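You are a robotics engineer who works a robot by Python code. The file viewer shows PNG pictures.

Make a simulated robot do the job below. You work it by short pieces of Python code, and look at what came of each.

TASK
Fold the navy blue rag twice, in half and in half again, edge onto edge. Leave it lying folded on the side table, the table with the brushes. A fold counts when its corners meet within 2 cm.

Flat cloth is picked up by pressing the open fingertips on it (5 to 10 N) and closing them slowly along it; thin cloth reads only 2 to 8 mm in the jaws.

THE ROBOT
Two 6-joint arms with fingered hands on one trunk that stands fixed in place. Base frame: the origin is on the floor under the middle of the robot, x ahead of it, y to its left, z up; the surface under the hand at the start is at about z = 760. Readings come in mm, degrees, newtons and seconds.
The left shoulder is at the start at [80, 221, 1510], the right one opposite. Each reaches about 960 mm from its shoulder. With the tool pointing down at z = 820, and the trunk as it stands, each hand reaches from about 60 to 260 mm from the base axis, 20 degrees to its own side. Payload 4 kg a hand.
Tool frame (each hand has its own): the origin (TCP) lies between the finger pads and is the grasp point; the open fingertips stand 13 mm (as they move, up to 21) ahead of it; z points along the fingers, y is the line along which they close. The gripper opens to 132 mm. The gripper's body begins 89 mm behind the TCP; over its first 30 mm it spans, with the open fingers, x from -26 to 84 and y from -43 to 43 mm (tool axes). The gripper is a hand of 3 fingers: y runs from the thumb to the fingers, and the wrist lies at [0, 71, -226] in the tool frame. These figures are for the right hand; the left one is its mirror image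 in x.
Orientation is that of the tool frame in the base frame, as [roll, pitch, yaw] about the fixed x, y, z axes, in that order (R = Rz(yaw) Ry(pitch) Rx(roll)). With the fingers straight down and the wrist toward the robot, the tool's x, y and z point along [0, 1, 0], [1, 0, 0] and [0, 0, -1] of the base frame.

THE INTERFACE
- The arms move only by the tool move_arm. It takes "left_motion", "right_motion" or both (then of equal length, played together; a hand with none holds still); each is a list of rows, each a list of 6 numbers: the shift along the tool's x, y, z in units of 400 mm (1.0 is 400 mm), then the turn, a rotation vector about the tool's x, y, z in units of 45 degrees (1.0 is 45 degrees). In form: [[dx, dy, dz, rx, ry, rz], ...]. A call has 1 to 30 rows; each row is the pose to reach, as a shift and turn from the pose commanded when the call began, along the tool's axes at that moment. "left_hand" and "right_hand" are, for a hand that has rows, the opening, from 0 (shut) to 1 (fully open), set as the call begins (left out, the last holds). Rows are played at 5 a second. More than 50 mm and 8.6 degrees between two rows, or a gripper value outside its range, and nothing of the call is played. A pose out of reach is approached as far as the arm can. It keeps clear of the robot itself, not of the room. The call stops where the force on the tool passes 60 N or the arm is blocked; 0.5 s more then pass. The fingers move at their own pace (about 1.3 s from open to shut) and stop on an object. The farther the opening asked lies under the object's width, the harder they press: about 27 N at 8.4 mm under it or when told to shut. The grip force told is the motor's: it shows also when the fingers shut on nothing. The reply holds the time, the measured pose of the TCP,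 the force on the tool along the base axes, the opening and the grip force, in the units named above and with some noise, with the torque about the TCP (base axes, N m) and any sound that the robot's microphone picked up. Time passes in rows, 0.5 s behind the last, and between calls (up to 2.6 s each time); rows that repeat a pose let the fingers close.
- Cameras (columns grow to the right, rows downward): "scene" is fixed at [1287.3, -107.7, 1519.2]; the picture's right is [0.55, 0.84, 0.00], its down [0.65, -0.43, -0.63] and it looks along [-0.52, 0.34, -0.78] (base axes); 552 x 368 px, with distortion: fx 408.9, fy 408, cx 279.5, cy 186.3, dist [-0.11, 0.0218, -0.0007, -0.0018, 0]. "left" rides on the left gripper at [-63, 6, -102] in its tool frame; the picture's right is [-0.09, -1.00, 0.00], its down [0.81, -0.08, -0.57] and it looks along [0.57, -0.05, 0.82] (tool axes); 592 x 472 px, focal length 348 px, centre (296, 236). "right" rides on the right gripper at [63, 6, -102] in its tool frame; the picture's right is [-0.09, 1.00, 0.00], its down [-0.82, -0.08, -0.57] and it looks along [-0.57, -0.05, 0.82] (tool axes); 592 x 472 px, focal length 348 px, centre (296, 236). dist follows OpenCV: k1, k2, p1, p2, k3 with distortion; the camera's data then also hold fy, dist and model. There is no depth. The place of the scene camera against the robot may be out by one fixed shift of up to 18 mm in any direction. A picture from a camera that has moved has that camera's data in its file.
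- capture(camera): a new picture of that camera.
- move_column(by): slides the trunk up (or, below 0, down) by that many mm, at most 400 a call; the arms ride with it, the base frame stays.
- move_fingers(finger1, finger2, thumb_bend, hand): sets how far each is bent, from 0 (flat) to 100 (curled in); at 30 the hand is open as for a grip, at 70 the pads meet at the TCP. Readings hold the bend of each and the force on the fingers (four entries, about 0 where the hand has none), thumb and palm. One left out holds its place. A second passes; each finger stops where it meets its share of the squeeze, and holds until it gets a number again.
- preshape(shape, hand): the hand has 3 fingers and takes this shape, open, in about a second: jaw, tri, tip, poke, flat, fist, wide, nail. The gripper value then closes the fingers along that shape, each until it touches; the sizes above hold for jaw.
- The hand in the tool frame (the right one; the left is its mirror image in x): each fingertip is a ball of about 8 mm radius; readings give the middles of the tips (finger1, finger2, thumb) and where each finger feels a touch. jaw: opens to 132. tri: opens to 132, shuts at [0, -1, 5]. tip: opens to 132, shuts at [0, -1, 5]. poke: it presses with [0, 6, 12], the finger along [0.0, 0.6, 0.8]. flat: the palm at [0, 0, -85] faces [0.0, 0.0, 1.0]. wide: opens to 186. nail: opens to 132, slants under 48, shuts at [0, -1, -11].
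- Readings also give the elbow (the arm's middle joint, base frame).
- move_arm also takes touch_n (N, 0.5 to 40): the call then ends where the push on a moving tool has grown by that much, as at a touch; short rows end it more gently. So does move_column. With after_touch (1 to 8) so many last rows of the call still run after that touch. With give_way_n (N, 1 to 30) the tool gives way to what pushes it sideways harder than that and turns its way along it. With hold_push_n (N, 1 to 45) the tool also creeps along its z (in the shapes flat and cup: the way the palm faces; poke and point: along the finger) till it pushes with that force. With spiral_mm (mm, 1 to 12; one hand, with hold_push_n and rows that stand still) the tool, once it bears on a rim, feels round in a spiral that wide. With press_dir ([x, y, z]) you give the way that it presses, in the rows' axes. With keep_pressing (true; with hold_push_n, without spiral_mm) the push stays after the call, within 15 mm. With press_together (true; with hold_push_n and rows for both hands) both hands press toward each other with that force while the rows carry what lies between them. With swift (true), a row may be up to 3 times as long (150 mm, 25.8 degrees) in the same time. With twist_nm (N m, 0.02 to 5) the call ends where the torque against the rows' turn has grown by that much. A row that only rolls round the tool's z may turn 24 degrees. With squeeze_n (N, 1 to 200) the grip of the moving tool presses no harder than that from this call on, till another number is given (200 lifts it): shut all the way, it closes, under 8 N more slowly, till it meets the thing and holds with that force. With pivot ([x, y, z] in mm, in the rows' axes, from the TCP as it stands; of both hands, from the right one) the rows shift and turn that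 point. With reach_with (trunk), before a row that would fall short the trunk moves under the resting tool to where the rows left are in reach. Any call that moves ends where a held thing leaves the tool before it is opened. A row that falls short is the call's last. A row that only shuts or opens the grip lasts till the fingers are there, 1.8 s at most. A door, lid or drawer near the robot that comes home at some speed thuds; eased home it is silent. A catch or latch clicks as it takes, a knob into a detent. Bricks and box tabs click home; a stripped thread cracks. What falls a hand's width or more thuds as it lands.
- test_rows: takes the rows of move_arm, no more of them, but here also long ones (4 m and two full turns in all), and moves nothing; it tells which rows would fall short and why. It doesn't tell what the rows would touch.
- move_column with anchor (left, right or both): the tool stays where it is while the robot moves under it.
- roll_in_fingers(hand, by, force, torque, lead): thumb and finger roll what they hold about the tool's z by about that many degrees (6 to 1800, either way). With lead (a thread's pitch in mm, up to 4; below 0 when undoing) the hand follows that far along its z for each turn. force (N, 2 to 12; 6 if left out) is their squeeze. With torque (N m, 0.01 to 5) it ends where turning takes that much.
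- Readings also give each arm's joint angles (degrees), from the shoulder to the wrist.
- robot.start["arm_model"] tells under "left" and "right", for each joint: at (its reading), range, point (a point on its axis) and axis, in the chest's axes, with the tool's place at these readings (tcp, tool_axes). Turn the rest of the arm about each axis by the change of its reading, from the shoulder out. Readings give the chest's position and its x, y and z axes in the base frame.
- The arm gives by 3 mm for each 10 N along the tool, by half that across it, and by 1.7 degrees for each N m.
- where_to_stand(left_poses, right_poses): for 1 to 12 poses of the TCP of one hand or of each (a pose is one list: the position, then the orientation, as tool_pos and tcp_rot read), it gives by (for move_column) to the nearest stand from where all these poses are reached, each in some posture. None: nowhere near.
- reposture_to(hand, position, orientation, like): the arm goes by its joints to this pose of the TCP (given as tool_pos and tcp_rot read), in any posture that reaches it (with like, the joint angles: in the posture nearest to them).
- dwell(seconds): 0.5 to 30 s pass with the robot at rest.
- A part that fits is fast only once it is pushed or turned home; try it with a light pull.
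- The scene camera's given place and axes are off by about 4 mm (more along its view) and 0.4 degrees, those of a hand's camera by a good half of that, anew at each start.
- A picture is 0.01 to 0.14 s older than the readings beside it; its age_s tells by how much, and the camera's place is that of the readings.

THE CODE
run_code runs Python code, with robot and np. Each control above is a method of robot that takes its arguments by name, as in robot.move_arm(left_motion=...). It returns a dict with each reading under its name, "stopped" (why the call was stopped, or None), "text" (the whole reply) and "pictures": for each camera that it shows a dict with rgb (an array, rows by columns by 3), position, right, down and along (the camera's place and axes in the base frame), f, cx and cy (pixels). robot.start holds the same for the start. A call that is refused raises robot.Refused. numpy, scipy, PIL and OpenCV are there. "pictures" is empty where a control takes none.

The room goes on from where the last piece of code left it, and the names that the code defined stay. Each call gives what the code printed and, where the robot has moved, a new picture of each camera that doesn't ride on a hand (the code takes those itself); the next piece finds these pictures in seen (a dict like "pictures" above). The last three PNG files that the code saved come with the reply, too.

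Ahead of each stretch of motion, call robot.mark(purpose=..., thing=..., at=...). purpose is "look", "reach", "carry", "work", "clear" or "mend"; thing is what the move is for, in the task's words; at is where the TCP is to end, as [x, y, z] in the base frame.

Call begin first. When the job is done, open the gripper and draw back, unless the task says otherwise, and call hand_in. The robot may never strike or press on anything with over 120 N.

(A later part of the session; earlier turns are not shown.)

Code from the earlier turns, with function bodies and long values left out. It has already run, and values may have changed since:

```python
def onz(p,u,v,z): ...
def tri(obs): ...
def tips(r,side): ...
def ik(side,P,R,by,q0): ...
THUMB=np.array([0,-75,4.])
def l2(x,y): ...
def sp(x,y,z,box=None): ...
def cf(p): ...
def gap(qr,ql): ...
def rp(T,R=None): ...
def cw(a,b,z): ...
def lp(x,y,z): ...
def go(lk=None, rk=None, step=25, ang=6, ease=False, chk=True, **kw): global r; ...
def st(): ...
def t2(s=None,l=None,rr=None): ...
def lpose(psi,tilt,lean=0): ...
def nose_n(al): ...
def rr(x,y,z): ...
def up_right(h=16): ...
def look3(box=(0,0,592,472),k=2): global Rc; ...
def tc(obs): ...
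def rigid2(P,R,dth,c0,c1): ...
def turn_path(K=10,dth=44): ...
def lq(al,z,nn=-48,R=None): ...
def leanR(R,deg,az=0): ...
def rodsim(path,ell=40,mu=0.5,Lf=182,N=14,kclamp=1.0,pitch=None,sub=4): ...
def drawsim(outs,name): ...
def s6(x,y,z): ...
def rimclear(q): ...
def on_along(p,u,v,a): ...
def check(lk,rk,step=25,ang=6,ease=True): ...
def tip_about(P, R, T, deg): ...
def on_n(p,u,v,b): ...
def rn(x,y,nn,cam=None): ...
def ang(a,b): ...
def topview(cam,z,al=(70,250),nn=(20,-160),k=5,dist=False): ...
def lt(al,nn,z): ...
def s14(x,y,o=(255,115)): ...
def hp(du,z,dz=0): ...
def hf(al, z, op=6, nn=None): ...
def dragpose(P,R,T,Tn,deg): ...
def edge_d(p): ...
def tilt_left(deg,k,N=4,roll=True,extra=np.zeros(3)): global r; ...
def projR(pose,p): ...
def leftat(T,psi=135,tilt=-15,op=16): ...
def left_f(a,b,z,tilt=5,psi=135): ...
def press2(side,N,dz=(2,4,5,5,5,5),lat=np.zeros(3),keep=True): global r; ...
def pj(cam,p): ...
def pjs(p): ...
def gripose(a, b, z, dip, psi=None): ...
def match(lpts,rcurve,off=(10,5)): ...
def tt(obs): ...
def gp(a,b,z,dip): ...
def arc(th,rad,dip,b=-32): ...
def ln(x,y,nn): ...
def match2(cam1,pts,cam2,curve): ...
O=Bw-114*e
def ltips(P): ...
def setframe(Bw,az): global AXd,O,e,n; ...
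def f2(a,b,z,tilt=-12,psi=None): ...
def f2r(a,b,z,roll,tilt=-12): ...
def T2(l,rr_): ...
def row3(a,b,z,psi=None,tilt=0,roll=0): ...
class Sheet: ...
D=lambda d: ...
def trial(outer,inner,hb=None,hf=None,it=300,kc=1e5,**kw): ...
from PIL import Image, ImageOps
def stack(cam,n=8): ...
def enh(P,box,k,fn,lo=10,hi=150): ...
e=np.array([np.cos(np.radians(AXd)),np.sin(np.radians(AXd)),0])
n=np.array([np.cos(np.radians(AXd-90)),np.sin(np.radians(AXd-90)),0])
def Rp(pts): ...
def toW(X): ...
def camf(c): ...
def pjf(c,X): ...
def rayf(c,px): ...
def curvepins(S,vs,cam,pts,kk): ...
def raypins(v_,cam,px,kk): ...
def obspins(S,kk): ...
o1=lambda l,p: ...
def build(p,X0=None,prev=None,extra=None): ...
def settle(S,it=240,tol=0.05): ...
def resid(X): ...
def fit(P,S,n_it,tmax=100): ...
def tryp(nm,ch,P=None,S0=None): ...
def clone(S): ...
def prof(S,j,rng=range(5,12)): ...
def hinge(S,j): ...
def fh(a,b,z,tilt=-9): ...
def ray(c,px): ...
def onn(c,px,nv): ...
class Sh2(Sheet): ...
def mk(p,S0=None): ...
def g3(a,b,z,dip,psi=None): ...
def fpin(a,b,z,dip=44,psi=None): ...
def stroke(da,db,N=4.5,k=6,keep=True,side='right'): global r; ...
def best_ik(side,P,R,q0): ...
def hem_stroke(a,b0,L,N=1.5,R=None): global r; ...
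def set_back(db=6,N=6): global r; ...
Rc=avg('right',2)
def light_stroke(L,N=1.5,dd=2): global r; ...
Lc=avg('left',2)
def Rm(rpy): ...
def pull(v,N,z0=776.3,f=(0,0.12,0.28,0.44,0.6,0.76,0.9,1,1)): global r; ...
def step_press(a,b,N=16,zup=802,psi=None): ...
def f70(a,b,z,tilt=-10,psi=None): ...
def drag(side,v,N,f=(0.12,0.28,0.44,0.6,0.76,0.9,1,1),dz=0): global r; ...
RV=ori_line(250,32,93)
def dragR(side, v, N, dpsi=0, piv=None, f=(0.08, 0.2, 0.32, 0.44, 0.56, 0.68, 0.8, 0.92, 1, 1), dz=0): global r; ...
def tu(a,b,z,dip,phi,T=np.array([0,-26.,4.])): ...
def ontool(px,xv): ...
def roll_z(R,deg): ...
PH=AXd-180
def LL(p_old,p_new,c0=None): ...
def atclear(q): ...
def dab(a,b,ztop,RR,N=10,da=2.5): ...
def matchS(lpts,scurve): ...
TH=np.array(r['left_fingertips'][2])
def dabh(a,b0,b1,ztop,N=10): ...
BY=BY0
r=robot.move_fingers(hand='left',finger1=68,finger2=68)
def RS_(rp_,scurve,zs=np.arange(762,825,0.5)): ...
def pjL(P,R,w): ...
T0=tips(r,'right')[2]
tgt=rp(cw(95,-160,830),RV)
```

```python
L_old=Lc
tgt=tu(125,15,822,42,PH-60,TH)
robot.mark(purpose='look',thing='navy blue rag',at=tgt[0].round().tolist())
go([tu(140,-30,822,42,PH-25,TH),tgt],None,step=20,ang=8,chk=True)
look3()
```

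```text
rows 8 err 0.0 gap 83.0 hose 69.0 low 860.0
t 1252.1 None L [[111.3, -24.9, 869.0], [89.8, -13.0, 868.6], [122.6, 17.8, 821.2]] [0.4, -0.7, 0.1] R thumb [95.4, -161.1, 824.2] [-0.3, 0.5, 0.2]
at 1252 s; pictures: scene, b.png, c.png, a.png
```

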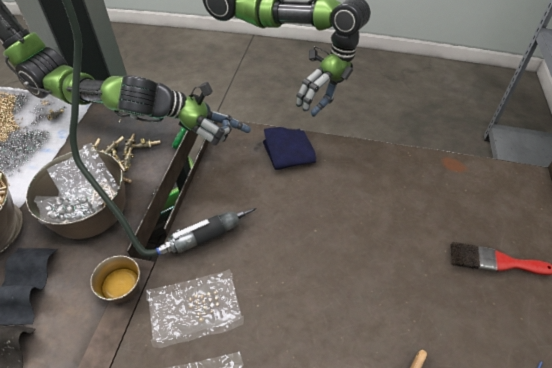

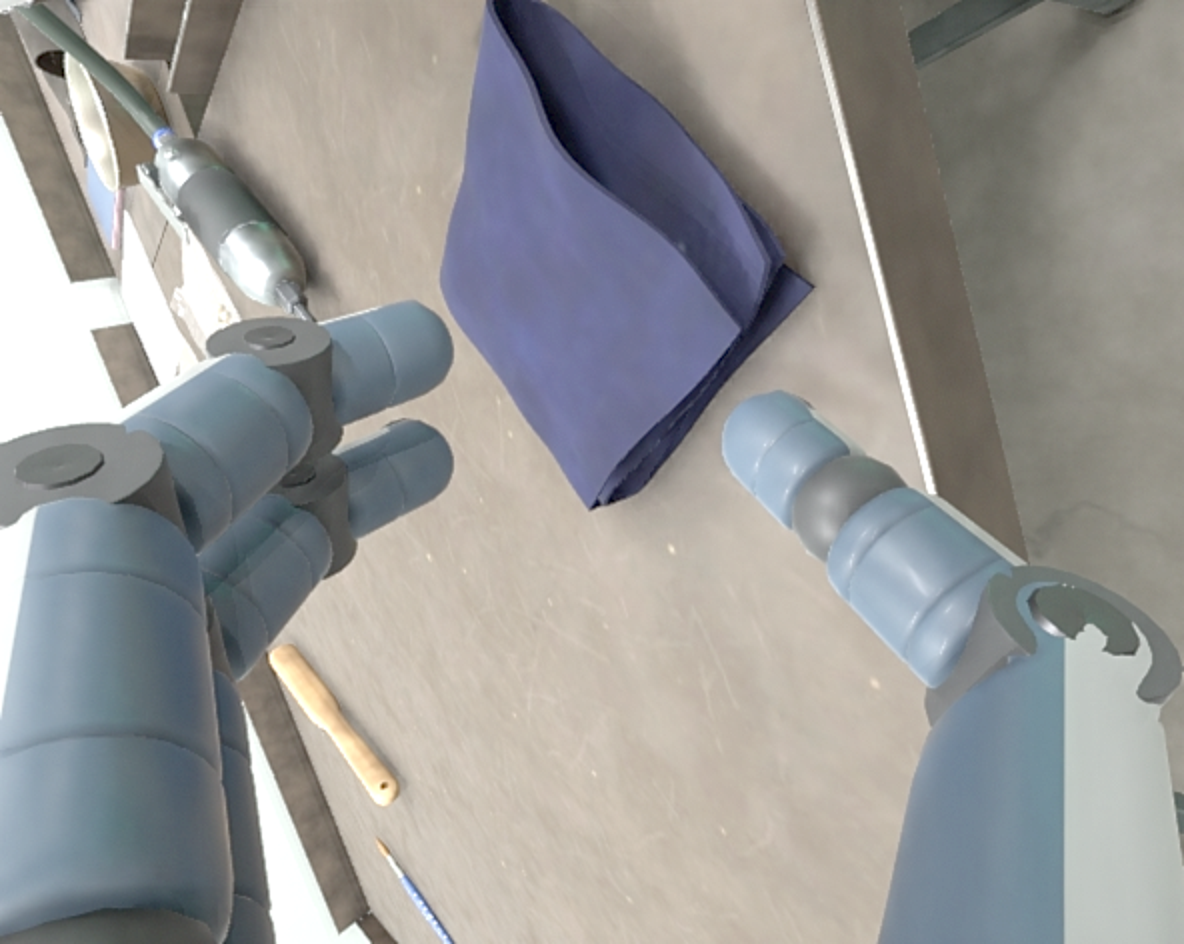

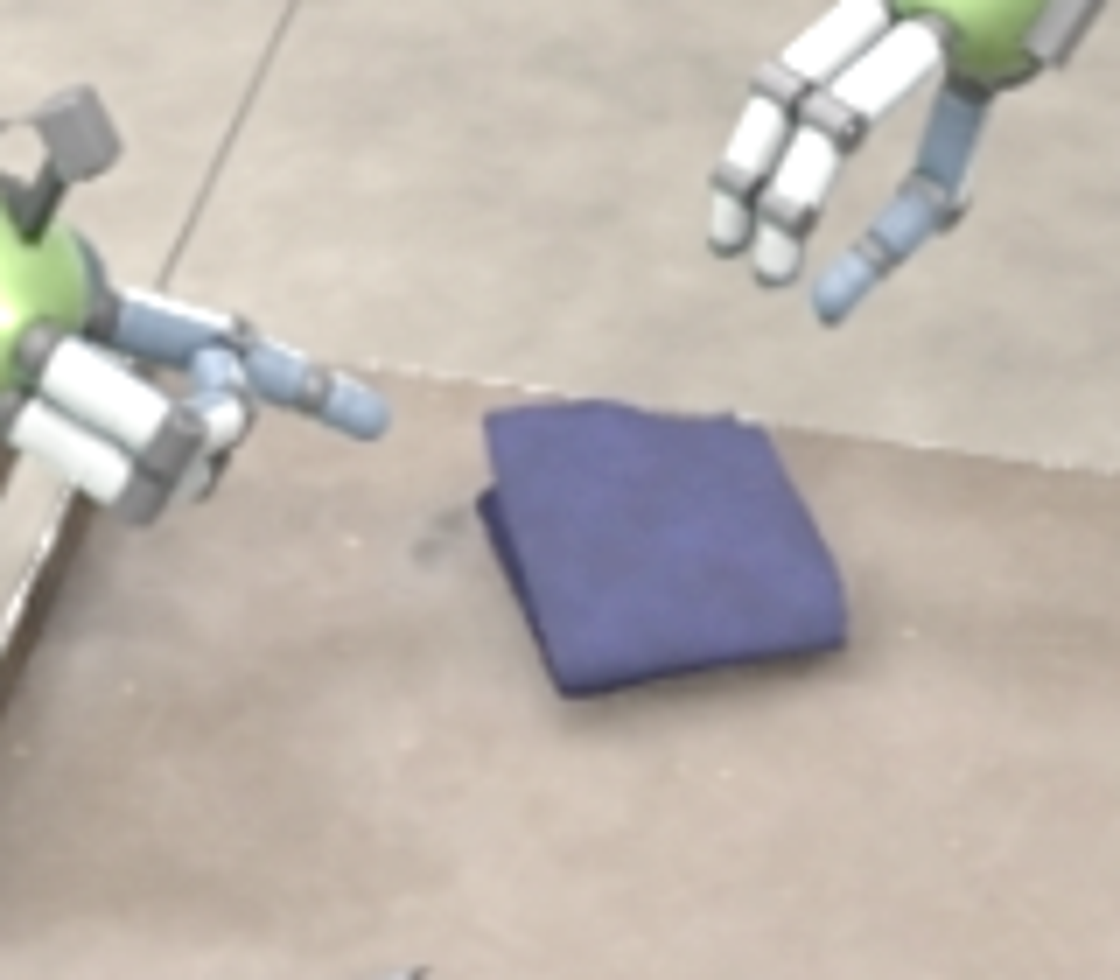

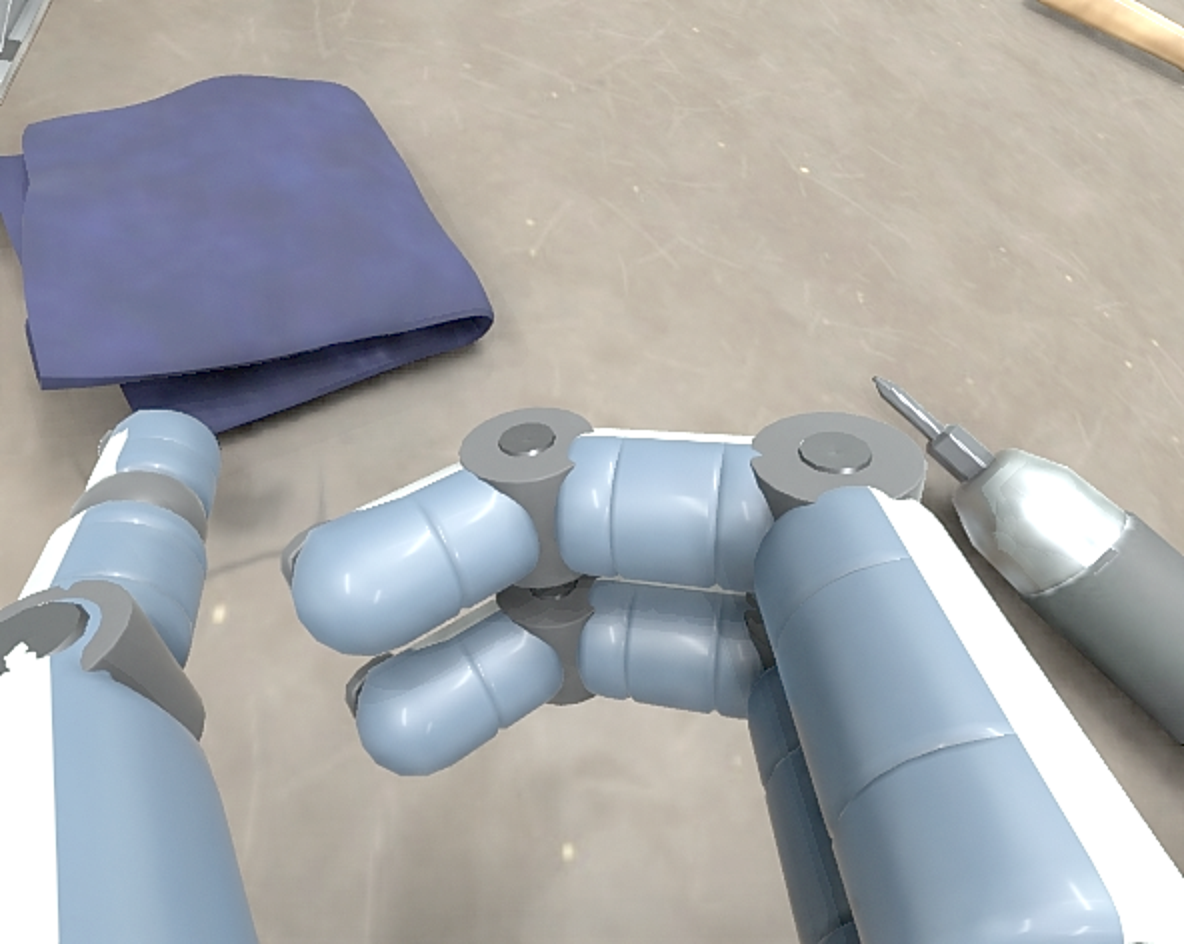

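```python
LS2=stack('left'); enh(LS2,(330,80,430,200),8,'a.png',lo=10,hi=130)
enh(L_old,(320,180,400,270),8,'b.png',lo=10,hi=130)
RS2=stack('right'); enh(RS2,(0,40,130,230),6,'c.png',lo=10,hi=130)
```

```text
at 1252 s; pictures: a.png, b.png, c.png
```

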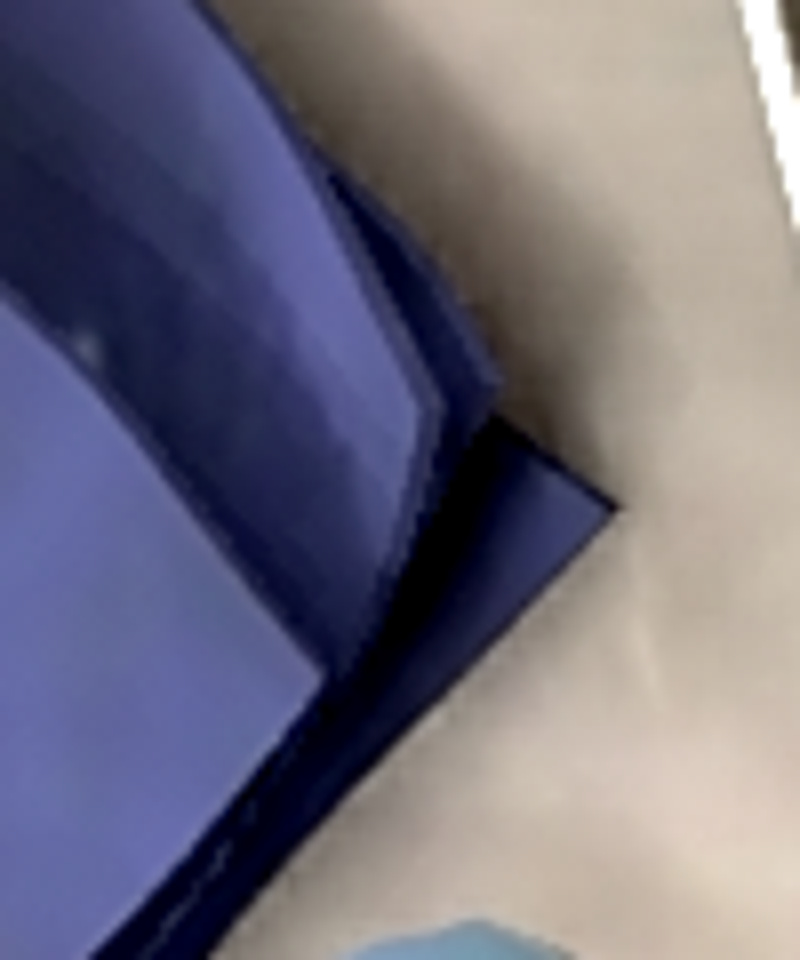

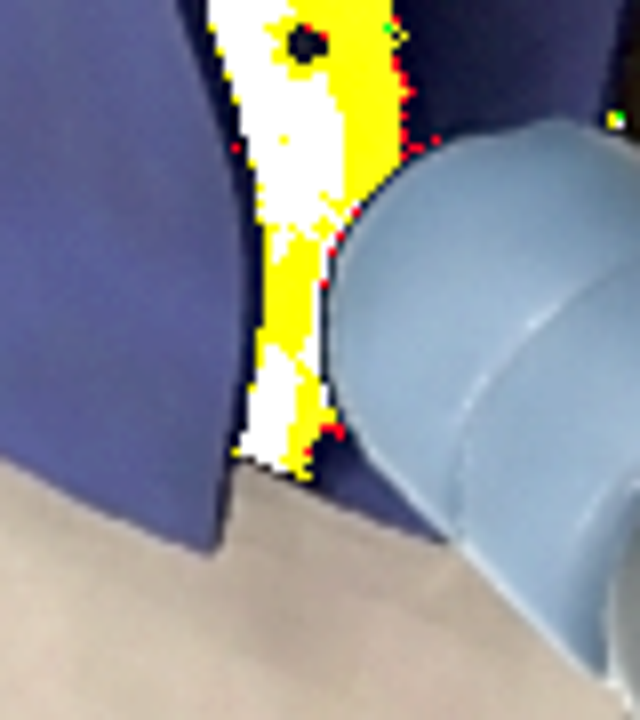

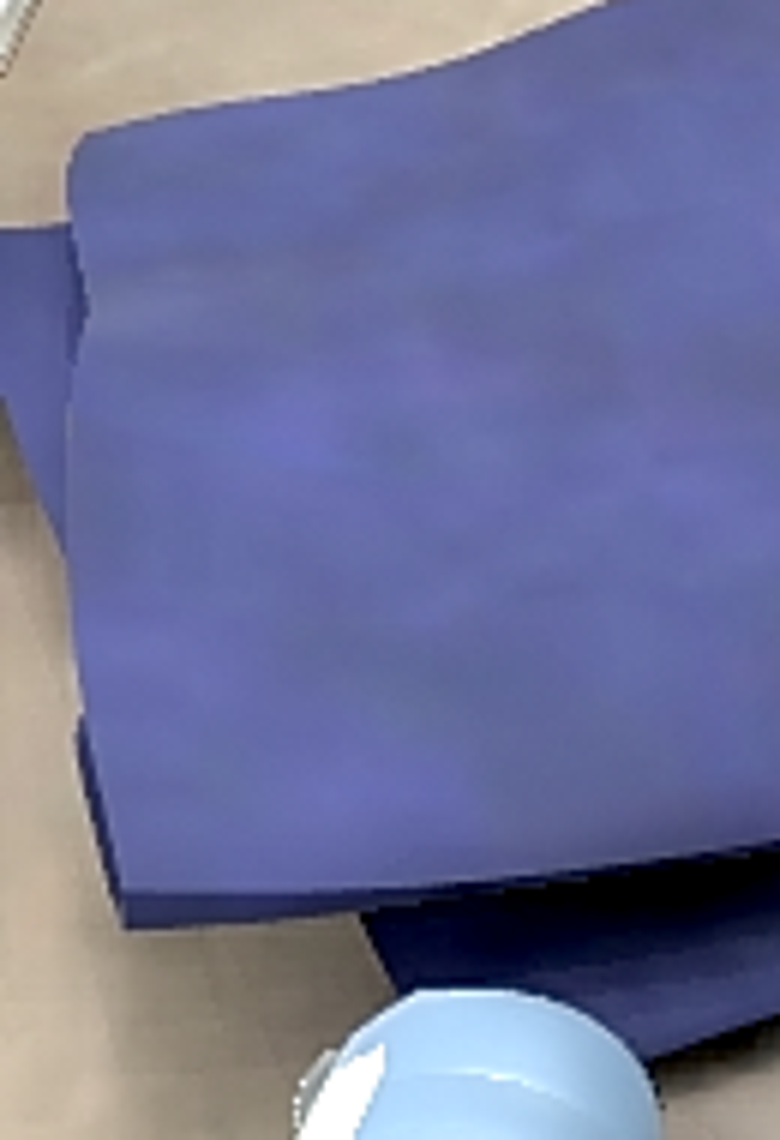

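```python
print('C',tt([(L_old,(694,497)),(Lc,(741.5,330))]), t2(s=(762,427),l=(741.5,330)))
print('D',t2(s=(731,413),l=(767.5,261.3)))
for z in (775,778,780): print('D',z,lp(767.5,261.3,z))
for z in (769,771,774): print('A',z,lp(784.3,256.3,z))
for z in (762,764,766): print('B',z,lp(815,287.5,z))
print('NR',tt([(L_old,(775,62)),(Rc,(42+9,386+3))]), t2(s=(486,413),l=None,rr=(42+9,386+3)))
print('NL',tt([(L_old,(812,19)),(Rc,(150+9,445+3))]), cf(onz(L_old,*l2(812,19),769)), cf(sp(477,500,769)))
print(Lc['position'], cf(Lc['position']), cf(L_old['position']))
```

```text
C ([102.7, -12.9, 781.5], [0.4, 0.4]) ([102.5, -12.3, 782.0], 0.5)
D ([116.7, -20.3, 778.0], 0.7)
D 775 [115.2 -22.  775. ]
D 778 [117.  -20.9 778. ]
D 780 [118.2 -20.1 780. ]
A 769 [115.9 -21.8 769. ]
A 771 [117.  -21.1 771. ]
A 774 [118.8 -20.  774. ]
B 762 [113.2 -12.7 762. ]
B 764 [114.3 -12.1 764. ]
B 766 [115.5 -11.5 766. ]
NR ([117.0, -117.1, 798.3], [1.3, 1.3]) ([119.2, -113.6, 793.8], 1.2)
NL ([104.0, -123.0, 771.3], [0.2, 0.2]) [ 102.4 -123.   769. ] [ 101.5 -120.7  769. ]
[600.7 463.  921.6] [204.1  33.1 921.6] [ 195.1 -120.2  911.6]
at 1252 s; pictures: none, as the robot has not moved
```

```python
LS2=stack('left',16)
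def enh2(P,box,k,fn,lo=0,hi=110,g=0.6):
    a=P['rgb'].astype(float)[box[1]:box[3],box[0]:box[2]]; a=np.clip((a-lo)/(hi-lo),0,1)**g*255
    Image.fromarray(a.astype('uint8')).resize(((box[2]-box[0])*k,(box[3]-box[1])*k),Image.BICUBIC).save(fn)
enh2(LS2,(280,110,420,265),7,'a.png')
enh2(LS2,(210,0,420,270),4,'b.png')
```

```text
at 1252 s; pictures: a.png, b.png
```

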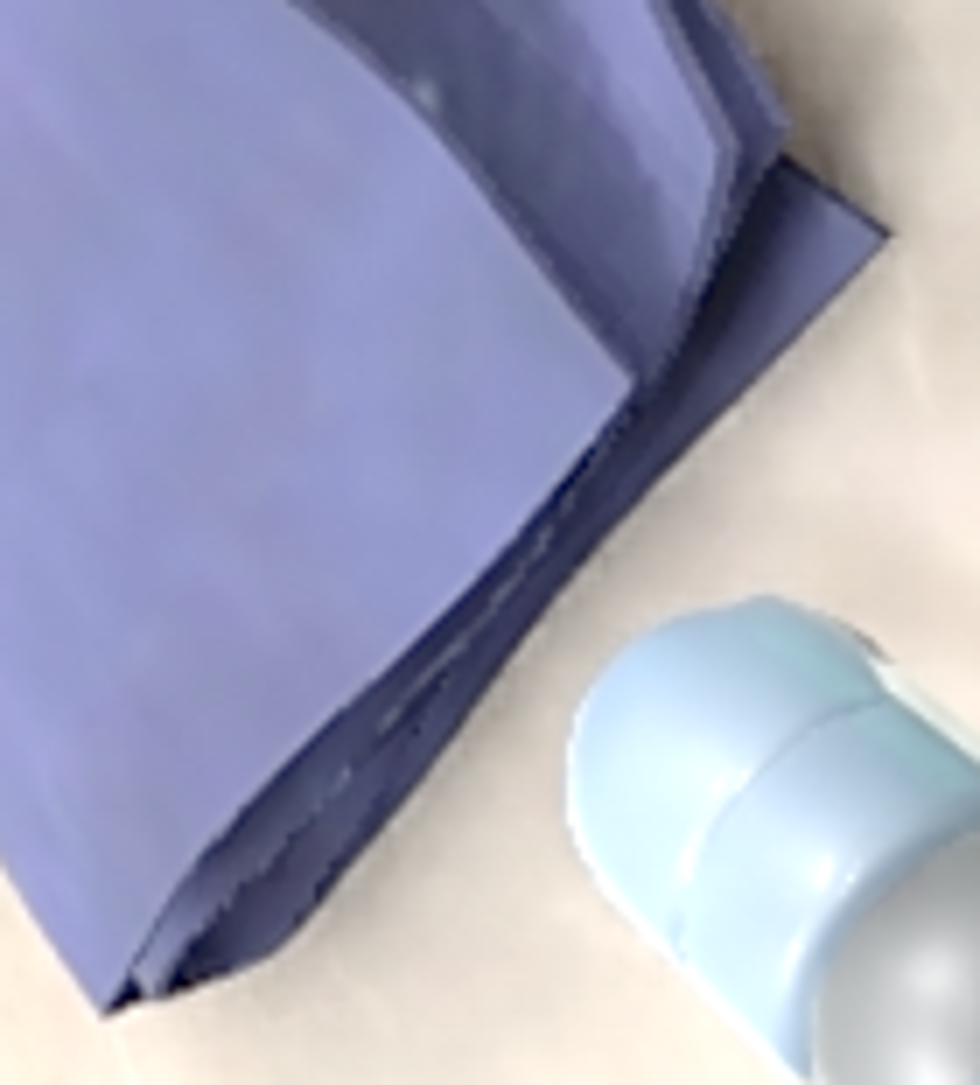

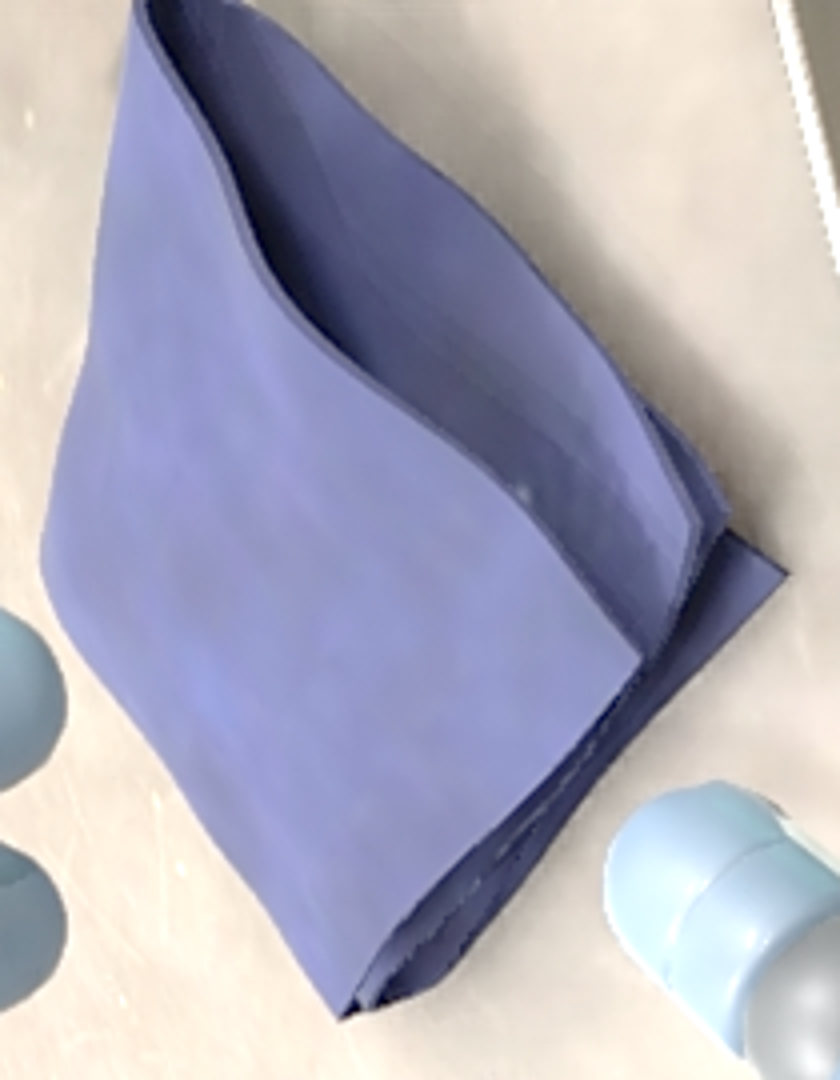

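```python
def curve3(c1,pts1,c2,pts2):
    # pts in 2x coords; for each point of pts1 find best point on polyline pts2
    P2=np.array(pts2,float); dense=np.concatenate([np.linspace(P2[i],P2[i+1],40) for i in range(len(P2)-1)])
    out=[]
    for p in pts1:
        best=None
        for q in dense:
            X,res=tri([(c1,*l2(*p)),(c2,*l2(*q))])
            o1,d1=ray(c1,*l2(*p)); o2,d2=ray(c2,*l2(*q)); nn=np.cross(d1,d2); dist=abs((o2-o1)@nn)/np.linalg.norm(nn)
            if best is None or dist<best[0]: best=(dist,cf(X).tolist())
        out.append(best)
    return out
new=[((280+x/7)*2,(110+y/7)*2) for x,y in [(635,378),(560,475),(480,565),(400,650),(330,722),(260,790),(200,860),(150,940),(105,1012)]]
enh2(L_old,(230,170,380,270),7,'a.png',hi=200,g=0.8)
print(new)
```

```text
[(741.4285714285714, 328.0), (720.0, 355.7142857142857), (697.1428571428571, 381.42857142857144), (674.2857142857143, 405.7142857142857), (654.2857142857143, 426.2857142857143), (634.2857142857143, 445.7142857142857), (617.1428571428571, 465.7142857142857), (602.8571428571429, 488.57142857142856), (590.0, 509.14285714285717)]
at 1252 s; pictures: a.png
```

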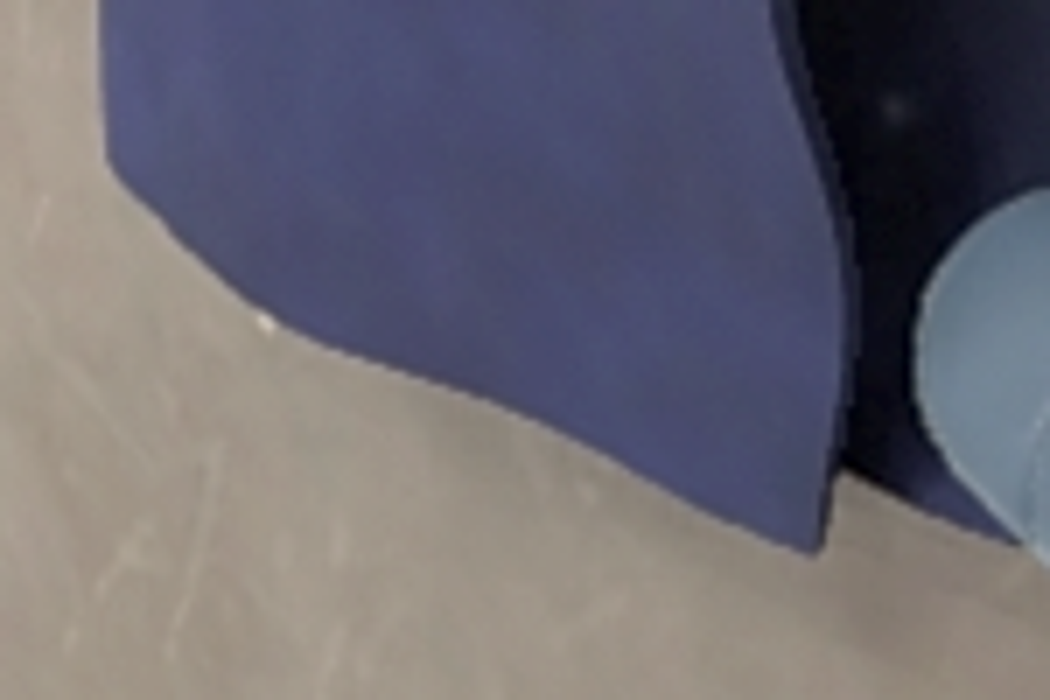

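```python
old=[((230+x/7)*2,(170+y/7)*2) for x,y in [(830,558),(815,553),(700,510),(600,455),(500,405),(400,372),(330,348),(270,322),(190,250),(110,165),(100,150)]]
for d,p in curve3(Lc,new,L_old,old): print(round(d,2),p)
# end edge of C
newE=[((210+x/4)*2,(y/4)*2) for x,y in [(640,655),(590,590),(520,505),(450,445),(370,390),(300,335),(255,270),(225,190),(185,105),(140,20)]]
oldE=[(694,500),(694,497),(698,460),(699,420),(692,385),(684,345),(686,305),(698,265),(717,225),(730,170),(742,110),(755,75),(770,62)]
for d,p in curve3(Lc,newE,L_old,oldE): print('E',round(d,2),p)
```

```text
0.02 [103.1, -13.0, 782.2]
0.08 [93.7, -11.9, 783.3]
0.05 [83.1, -11.5, 783.8]
0.09 [72.0, -11.3, 784.8]
0.06 [63.2, -10.8, 786.9]
0.04 [54.2, -10.4, 789.5]
0.08 [43.2, -9.8, 790.1]
0.08 [26.5, -9.2, 786.7]
0.0 [7.5, -9.0, 781.9]
E 0.0 [94.0, -17.4, 770.1]
E 0.01 [100.8, -25.1, 779.7]
E 0.01 [106.3, -35.6, 788.4]
E 0.0 [59.7, -83.8, 730.9]
E 0.0 [89.7, -71.0, 777.7]
E 1.71 [102.4, -70.0, 797.1]
E 1.37 [109.2, -73.6, 805.3]
E 0.01 [112.2, -82.6, 805.9]
E 0.0 [116.9, -90.5, 808.8]
E 0.0 [138.2, -71.6, 834.3]
at 1252 s; pictures: none, as the robot has not moved
```

```python
print({k:r[k] for k in r if 'bend' in k or 'fingertips' in k or 'opening' in k})
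print(THUMB, e, n, O)
ql0=np.array(r['left_joint angles']); qr0=np.array(r['right_joint angles'])
for ph in (0,-30,-60,-75,-90,-105):
    for dip in (42,55,65,75):
        P,R=tu(15,-22,775,dip,PH+ph,TH)
        q,er=ik('left',P,R,BY,ql0)
        print(ph,dip,round(er,1),gap(qr0,q),np.round(q).tolist())
```

```text
{'left_bend': [56.0, 56.0, 55.0], 'left_fingertips': [[-12.2, 31.4, 4.8], [12.4, 31.5, 5.3], [-0.5, -32.6, 5.3]], 'right_bend': [100.0, 100.0, 30.0], 'right_fingertips': [[11.7, -21.4, -43.9], [-11.8, -21.8, -43.7], [-0.1, -74.4, 3.5]]}
[  0. -75.   4.] [-0.94088077  0.33873792  0.        ] [0.33873792 0.94088077 0.        ] [781.56897335 362.72399797   0.        ]
0 42 0.0 63 [15.0, 39.0, 0.0, 63.0, 5.0, -95.0, -35.0]
0 55 0.0 78 [13.0, 49.0, 0.0, 47.0, -3.0, -100.0, -33.0]
0 65 0.6 90 [11.0, 67.0, 0.0, 12.0, -8.0, -92.0, -30.0]
0 75 30.3 80 [9.0, 67.0, 0.0, 12.0, -12.0, -98.0, -28.0]
-30 42 0.0 90 [18.0, 48.0, 0.0, 46.0, 7.0, -91.0, -68.0]
-30 55 0.0 86 [14.0, 55.0, 0.0, 36.0, -4.0, -93.0, -64.0]
-30 65 1.8 84 [11.0, 67.0, 0.0, 12.0, -13.0, -86.0, -59.0]
-30 75 19.7 73 [8.0, 67.0, 0.0, 12.0, -21.0, -91.0, -55.0]
-60 42 14.7 107 [19.0, 65.0, 0.0, 12.0, 8.0, -77.0, -100.0]
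-60 55 5.9 111 [14.0, 67.0, 0.0, 12.0, -5.0, -78.0, -93.0]
-60 65 3.4 100 [11.0, 67.0, 0.0, 12.0, -15.0, -79.0, -88.0]
-60 75 4.8 88 [7.0, 67.0, 0.0, 12.0, -25.0, -81.0, -82.0]
-75 42 33.8 82 [18.0, 66.0, 0.0, 12.0, 7.0, -78.0, -113.0]
-75 55 15.1 92 [14.0, 67.0, 0.0, 12.0, -5.0, -76.0, -107.0]
-75 65 4.2 99 [11.0, 67.0, 0.0, 12.0, -15.0, -75.0, -102.0]
-75 75 0.0 81 [7.0, 61.0, 0.0, 24.0, -25.0, -80.0, -99.0]
-90 42 51.0 61 [17.0, 67.0, 0.0, 12.0, 6.0, -78.0, -126.0]
-90 55 23.4 75 [14.0, 67.0, 0.0, 12.0, -5.0, -74.0, -122.0]
-90 65 4.9 86 [11.0, 67.0, 0.0, 12.0, -14.0, -71.0, -117.0]
-90 75 0.0 74 [8.0, 56.0, 0.0, 34.0, -23.0, -79.0, -115.0]
-105 42 65.4 47 [16.0, 67.0, 0.0, 12.0, 5.0, -78.0, -139.0]
-105 55 30.5 63 [13.0, 67.0, 0.0, 12.0, -4.0, -72.0, -136.0]
-105 65 5.5 77 [11.0, 67.0, 0.0, 12.0, -11.0, -68.0, -132.0]
-105 75 0.0 74 [8.0, 53.0, 0.0, 40.0, -19.0, -76.0, -131.0]
at 1252 s; pictures: none, as the robot has not moved
```

```python
for z in (770,775,780):
    print(z,'scene',[cf(sp(x,y,z)).tolist() for x,y in [(570,697),(640,680),(720,663),(790,655),(843,648)]])
    print(z,'right',[rr(x+9,y+3,z).tolist() for x,y in [(493,318),(455,245),(420,185),(385,130),(355,90)]])
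    print(z,'left',[lp(x,y,z).tolist() for x,y in [(442,280),(470,345),(520,410),(560,465),(590,508)]])
print(t2(s=(845,640),l=(590,508)))
```

```text
770 scene [[-2.1, -109.6, 770.0], [0.0, -84.0, 770.0], [1.4, -54.6, 770.0], [-0.5, -29.6, 770.0], [-1.6, -10.4, 770.0]]
770 right [[-1.4, -110.5, 770.0], [-2.7, -77.3, 770.0], [-2.5, -47.4, 770.0], [-1.3, -17.7, 770.0], [1.3, 5.4, 770.0]]
770 left [[-10.5, -128.2, 770.0], [-18.7, -99.9, 770.0], [-13.3, -62.4, 770.0], [-10.3, -33.7, 770.0], [-8.9, -12.9, 770.0]]
775 scene [[-6.4, -110.6, 775.0], [-4.2, -85.1, 775.0], [-2.9, -56.1, 775.0], [-4.8, -31.2, 775.0], [-5.9, -12.1, 775.0]]
775 right [[1.1, -114.0, 775.0], [-0.1, -81.8, 775.0], [0.0, -52.7, 775.0], [1.2, -23.8, 775.0], [3.8, -1.3, 775.0]]
775 left [[-3.4, -122.9, 775.0], [-11.3, -95.5, 775.0], [-6.1, -59.2, 775.0], [-3.3, -31.5, 775.0], [-1.8, -11.4, 775.0]]
780 scene [[-10.7, -111.6, 780.0], [-8.6, -86.3, 780.0], [-7.2, -57.4, 780.0], [-9.1, -32.7, 780.0], [-10.2, -13.7, 780.0]]
780 right [[3.6, -117.5, 780.0], [2.4, -86.2, 780.0], [2.6, -58.0, 780.0], [3.7, -29.9, 780.0], [6.2, -8.1, 780.0]]
780 left [[3.6, -117.6, 780.0], [-4.0, -91.1, 780.0], [1.1, -56.1, 780.0], [3.8, -29.3, 780.0], [5.2, -9.9, 780.0]]
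([-2.1, -10.8, 774.9], 0.6)
at 1252 s; pictures: none, as the robot has not moved
```

```python
PHd=PH-30; DP=57
tgt=tu(6.5,-23,803,DP,PHd,TH)
robot.mark(purpose='reach',thing='navy blue rag',at=tgt[0].round().tolist())
L_b=Lc
go([tu(60,0,826,50,PH-48,TH),tu(14,-20,815,DP,PHd,TH),tgt],None,step=18,ang=6)
look3()
```

```text
rows 9 err 0.0 gap 104.0 hose 69.0 low 860.0
t 1254.4 None L [[-32.1, -61.6, 837.5], [-44.8, -40.5, 837.2], [8.0, -24.6, 802.0]] [0.2, 0.5, 1.1] R thumb [95.3, -160.9, 824.1] [0.6, 0.3, 0.2]
at 1254 s; pictures: scene, b.png, c.png, a.png
```

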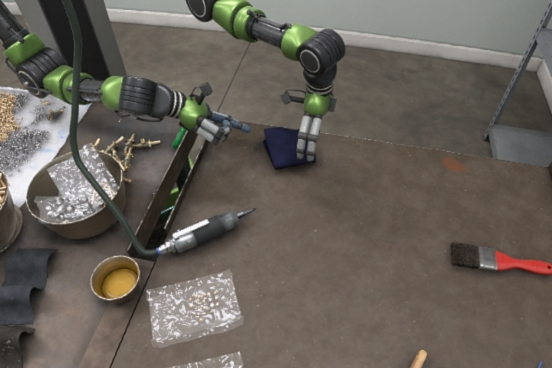

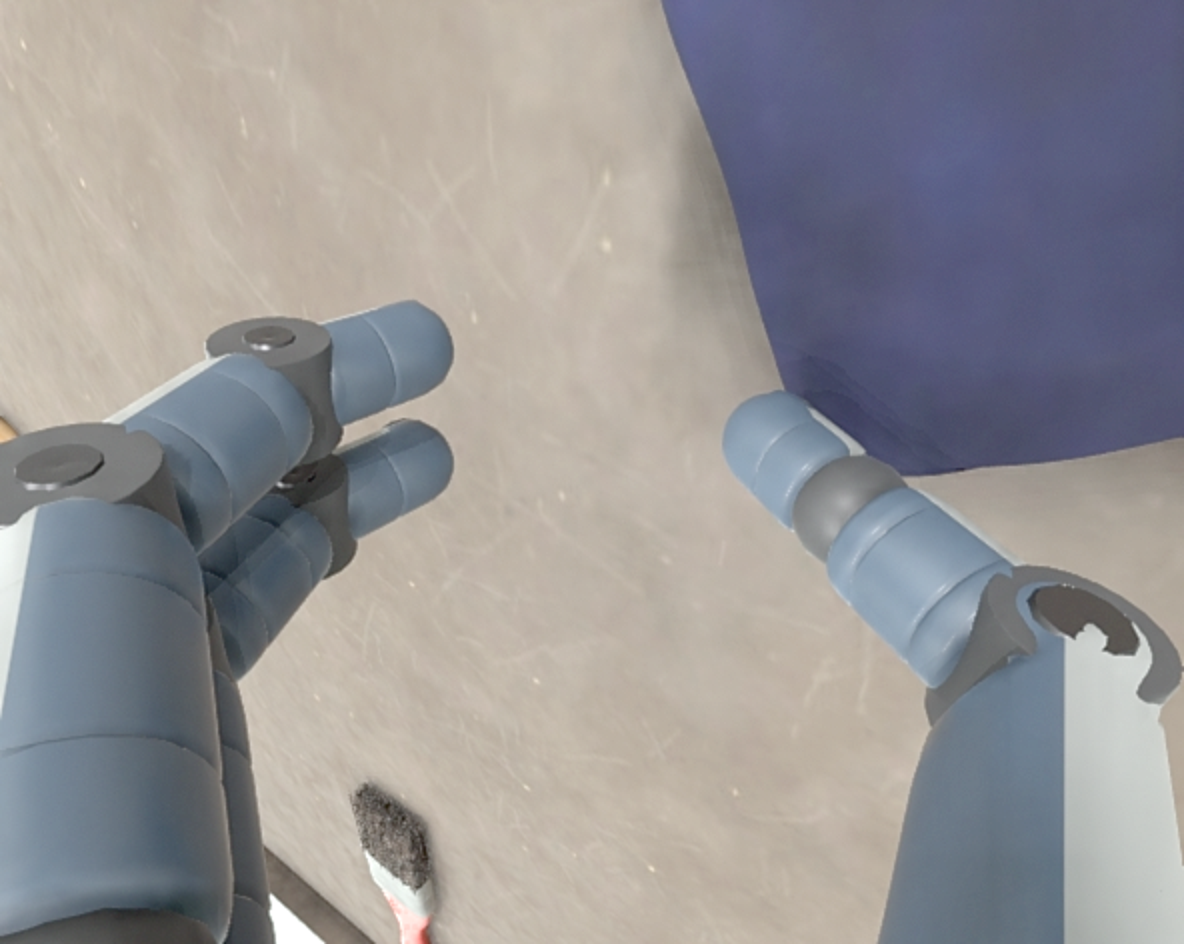

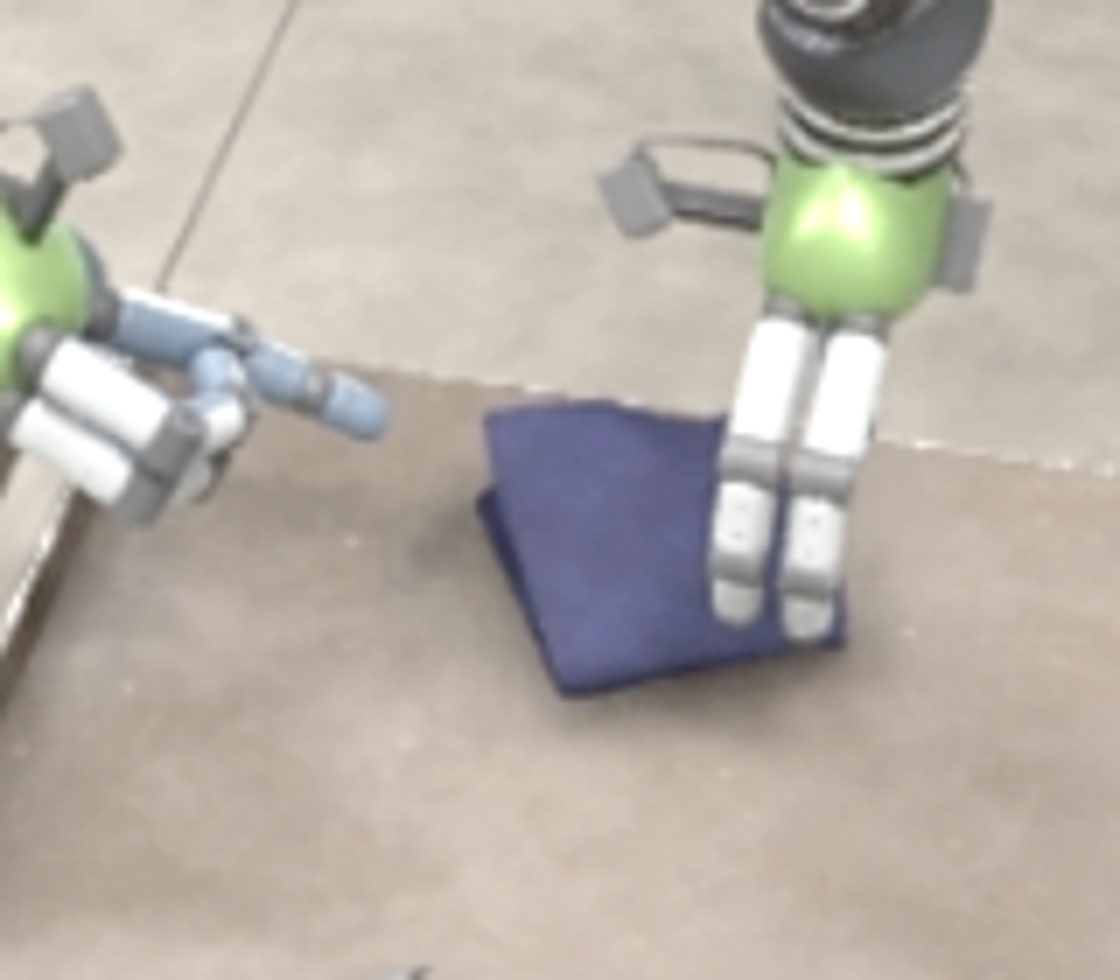

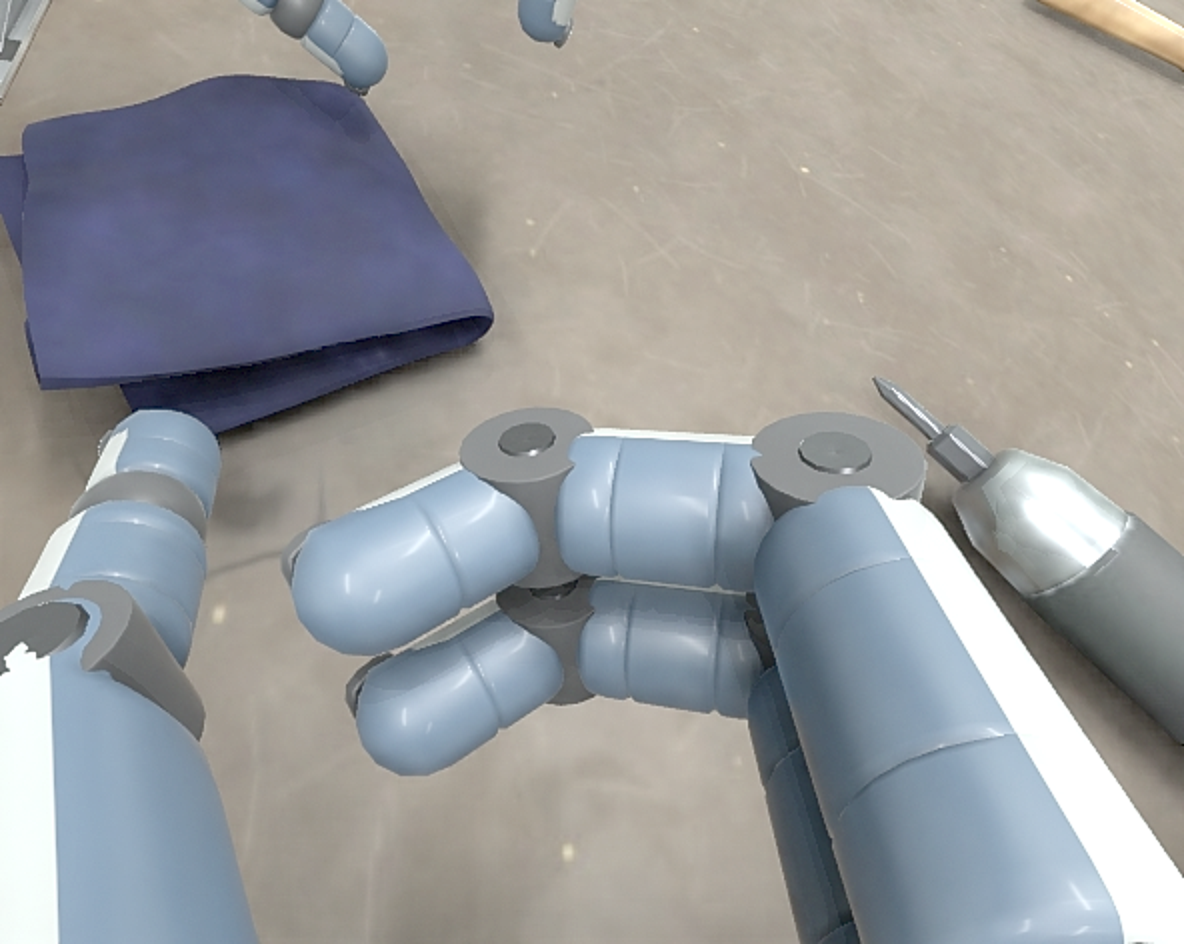

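```python
print(rr(365+9,62+3,802))
off=cf(tips(r,'left')[2])-np.array([6.5,-23,803]); print(off)
tgt=tu(10-off[0],-23-off[1],782,DP,PHd,TH)
robot.mark(purpose='work',thing='navy blue rag',at=tgt[0].round().tolist())
go([tu(7.5-off[0],-23-off[1],793,DP,PHd,TH),tgt],None,step=6,chk=False)
look3()
```

```text
[  8.7 -25.1 802. ]
[ 1.5 -1.6 -1. ]
t 1256.5 None L [[-31.6, -58.9, 815.9], [-44.1, -37.7, 815.5], [9.1, -22.2, 780.8]] [-1.5, 0.1, 0.2] R thumb [95.3, -161.0, 824.2] [-0.2, 0.6, -0.5]
at 1256 s; pictures: scene, b.png, c.png, a.png
```

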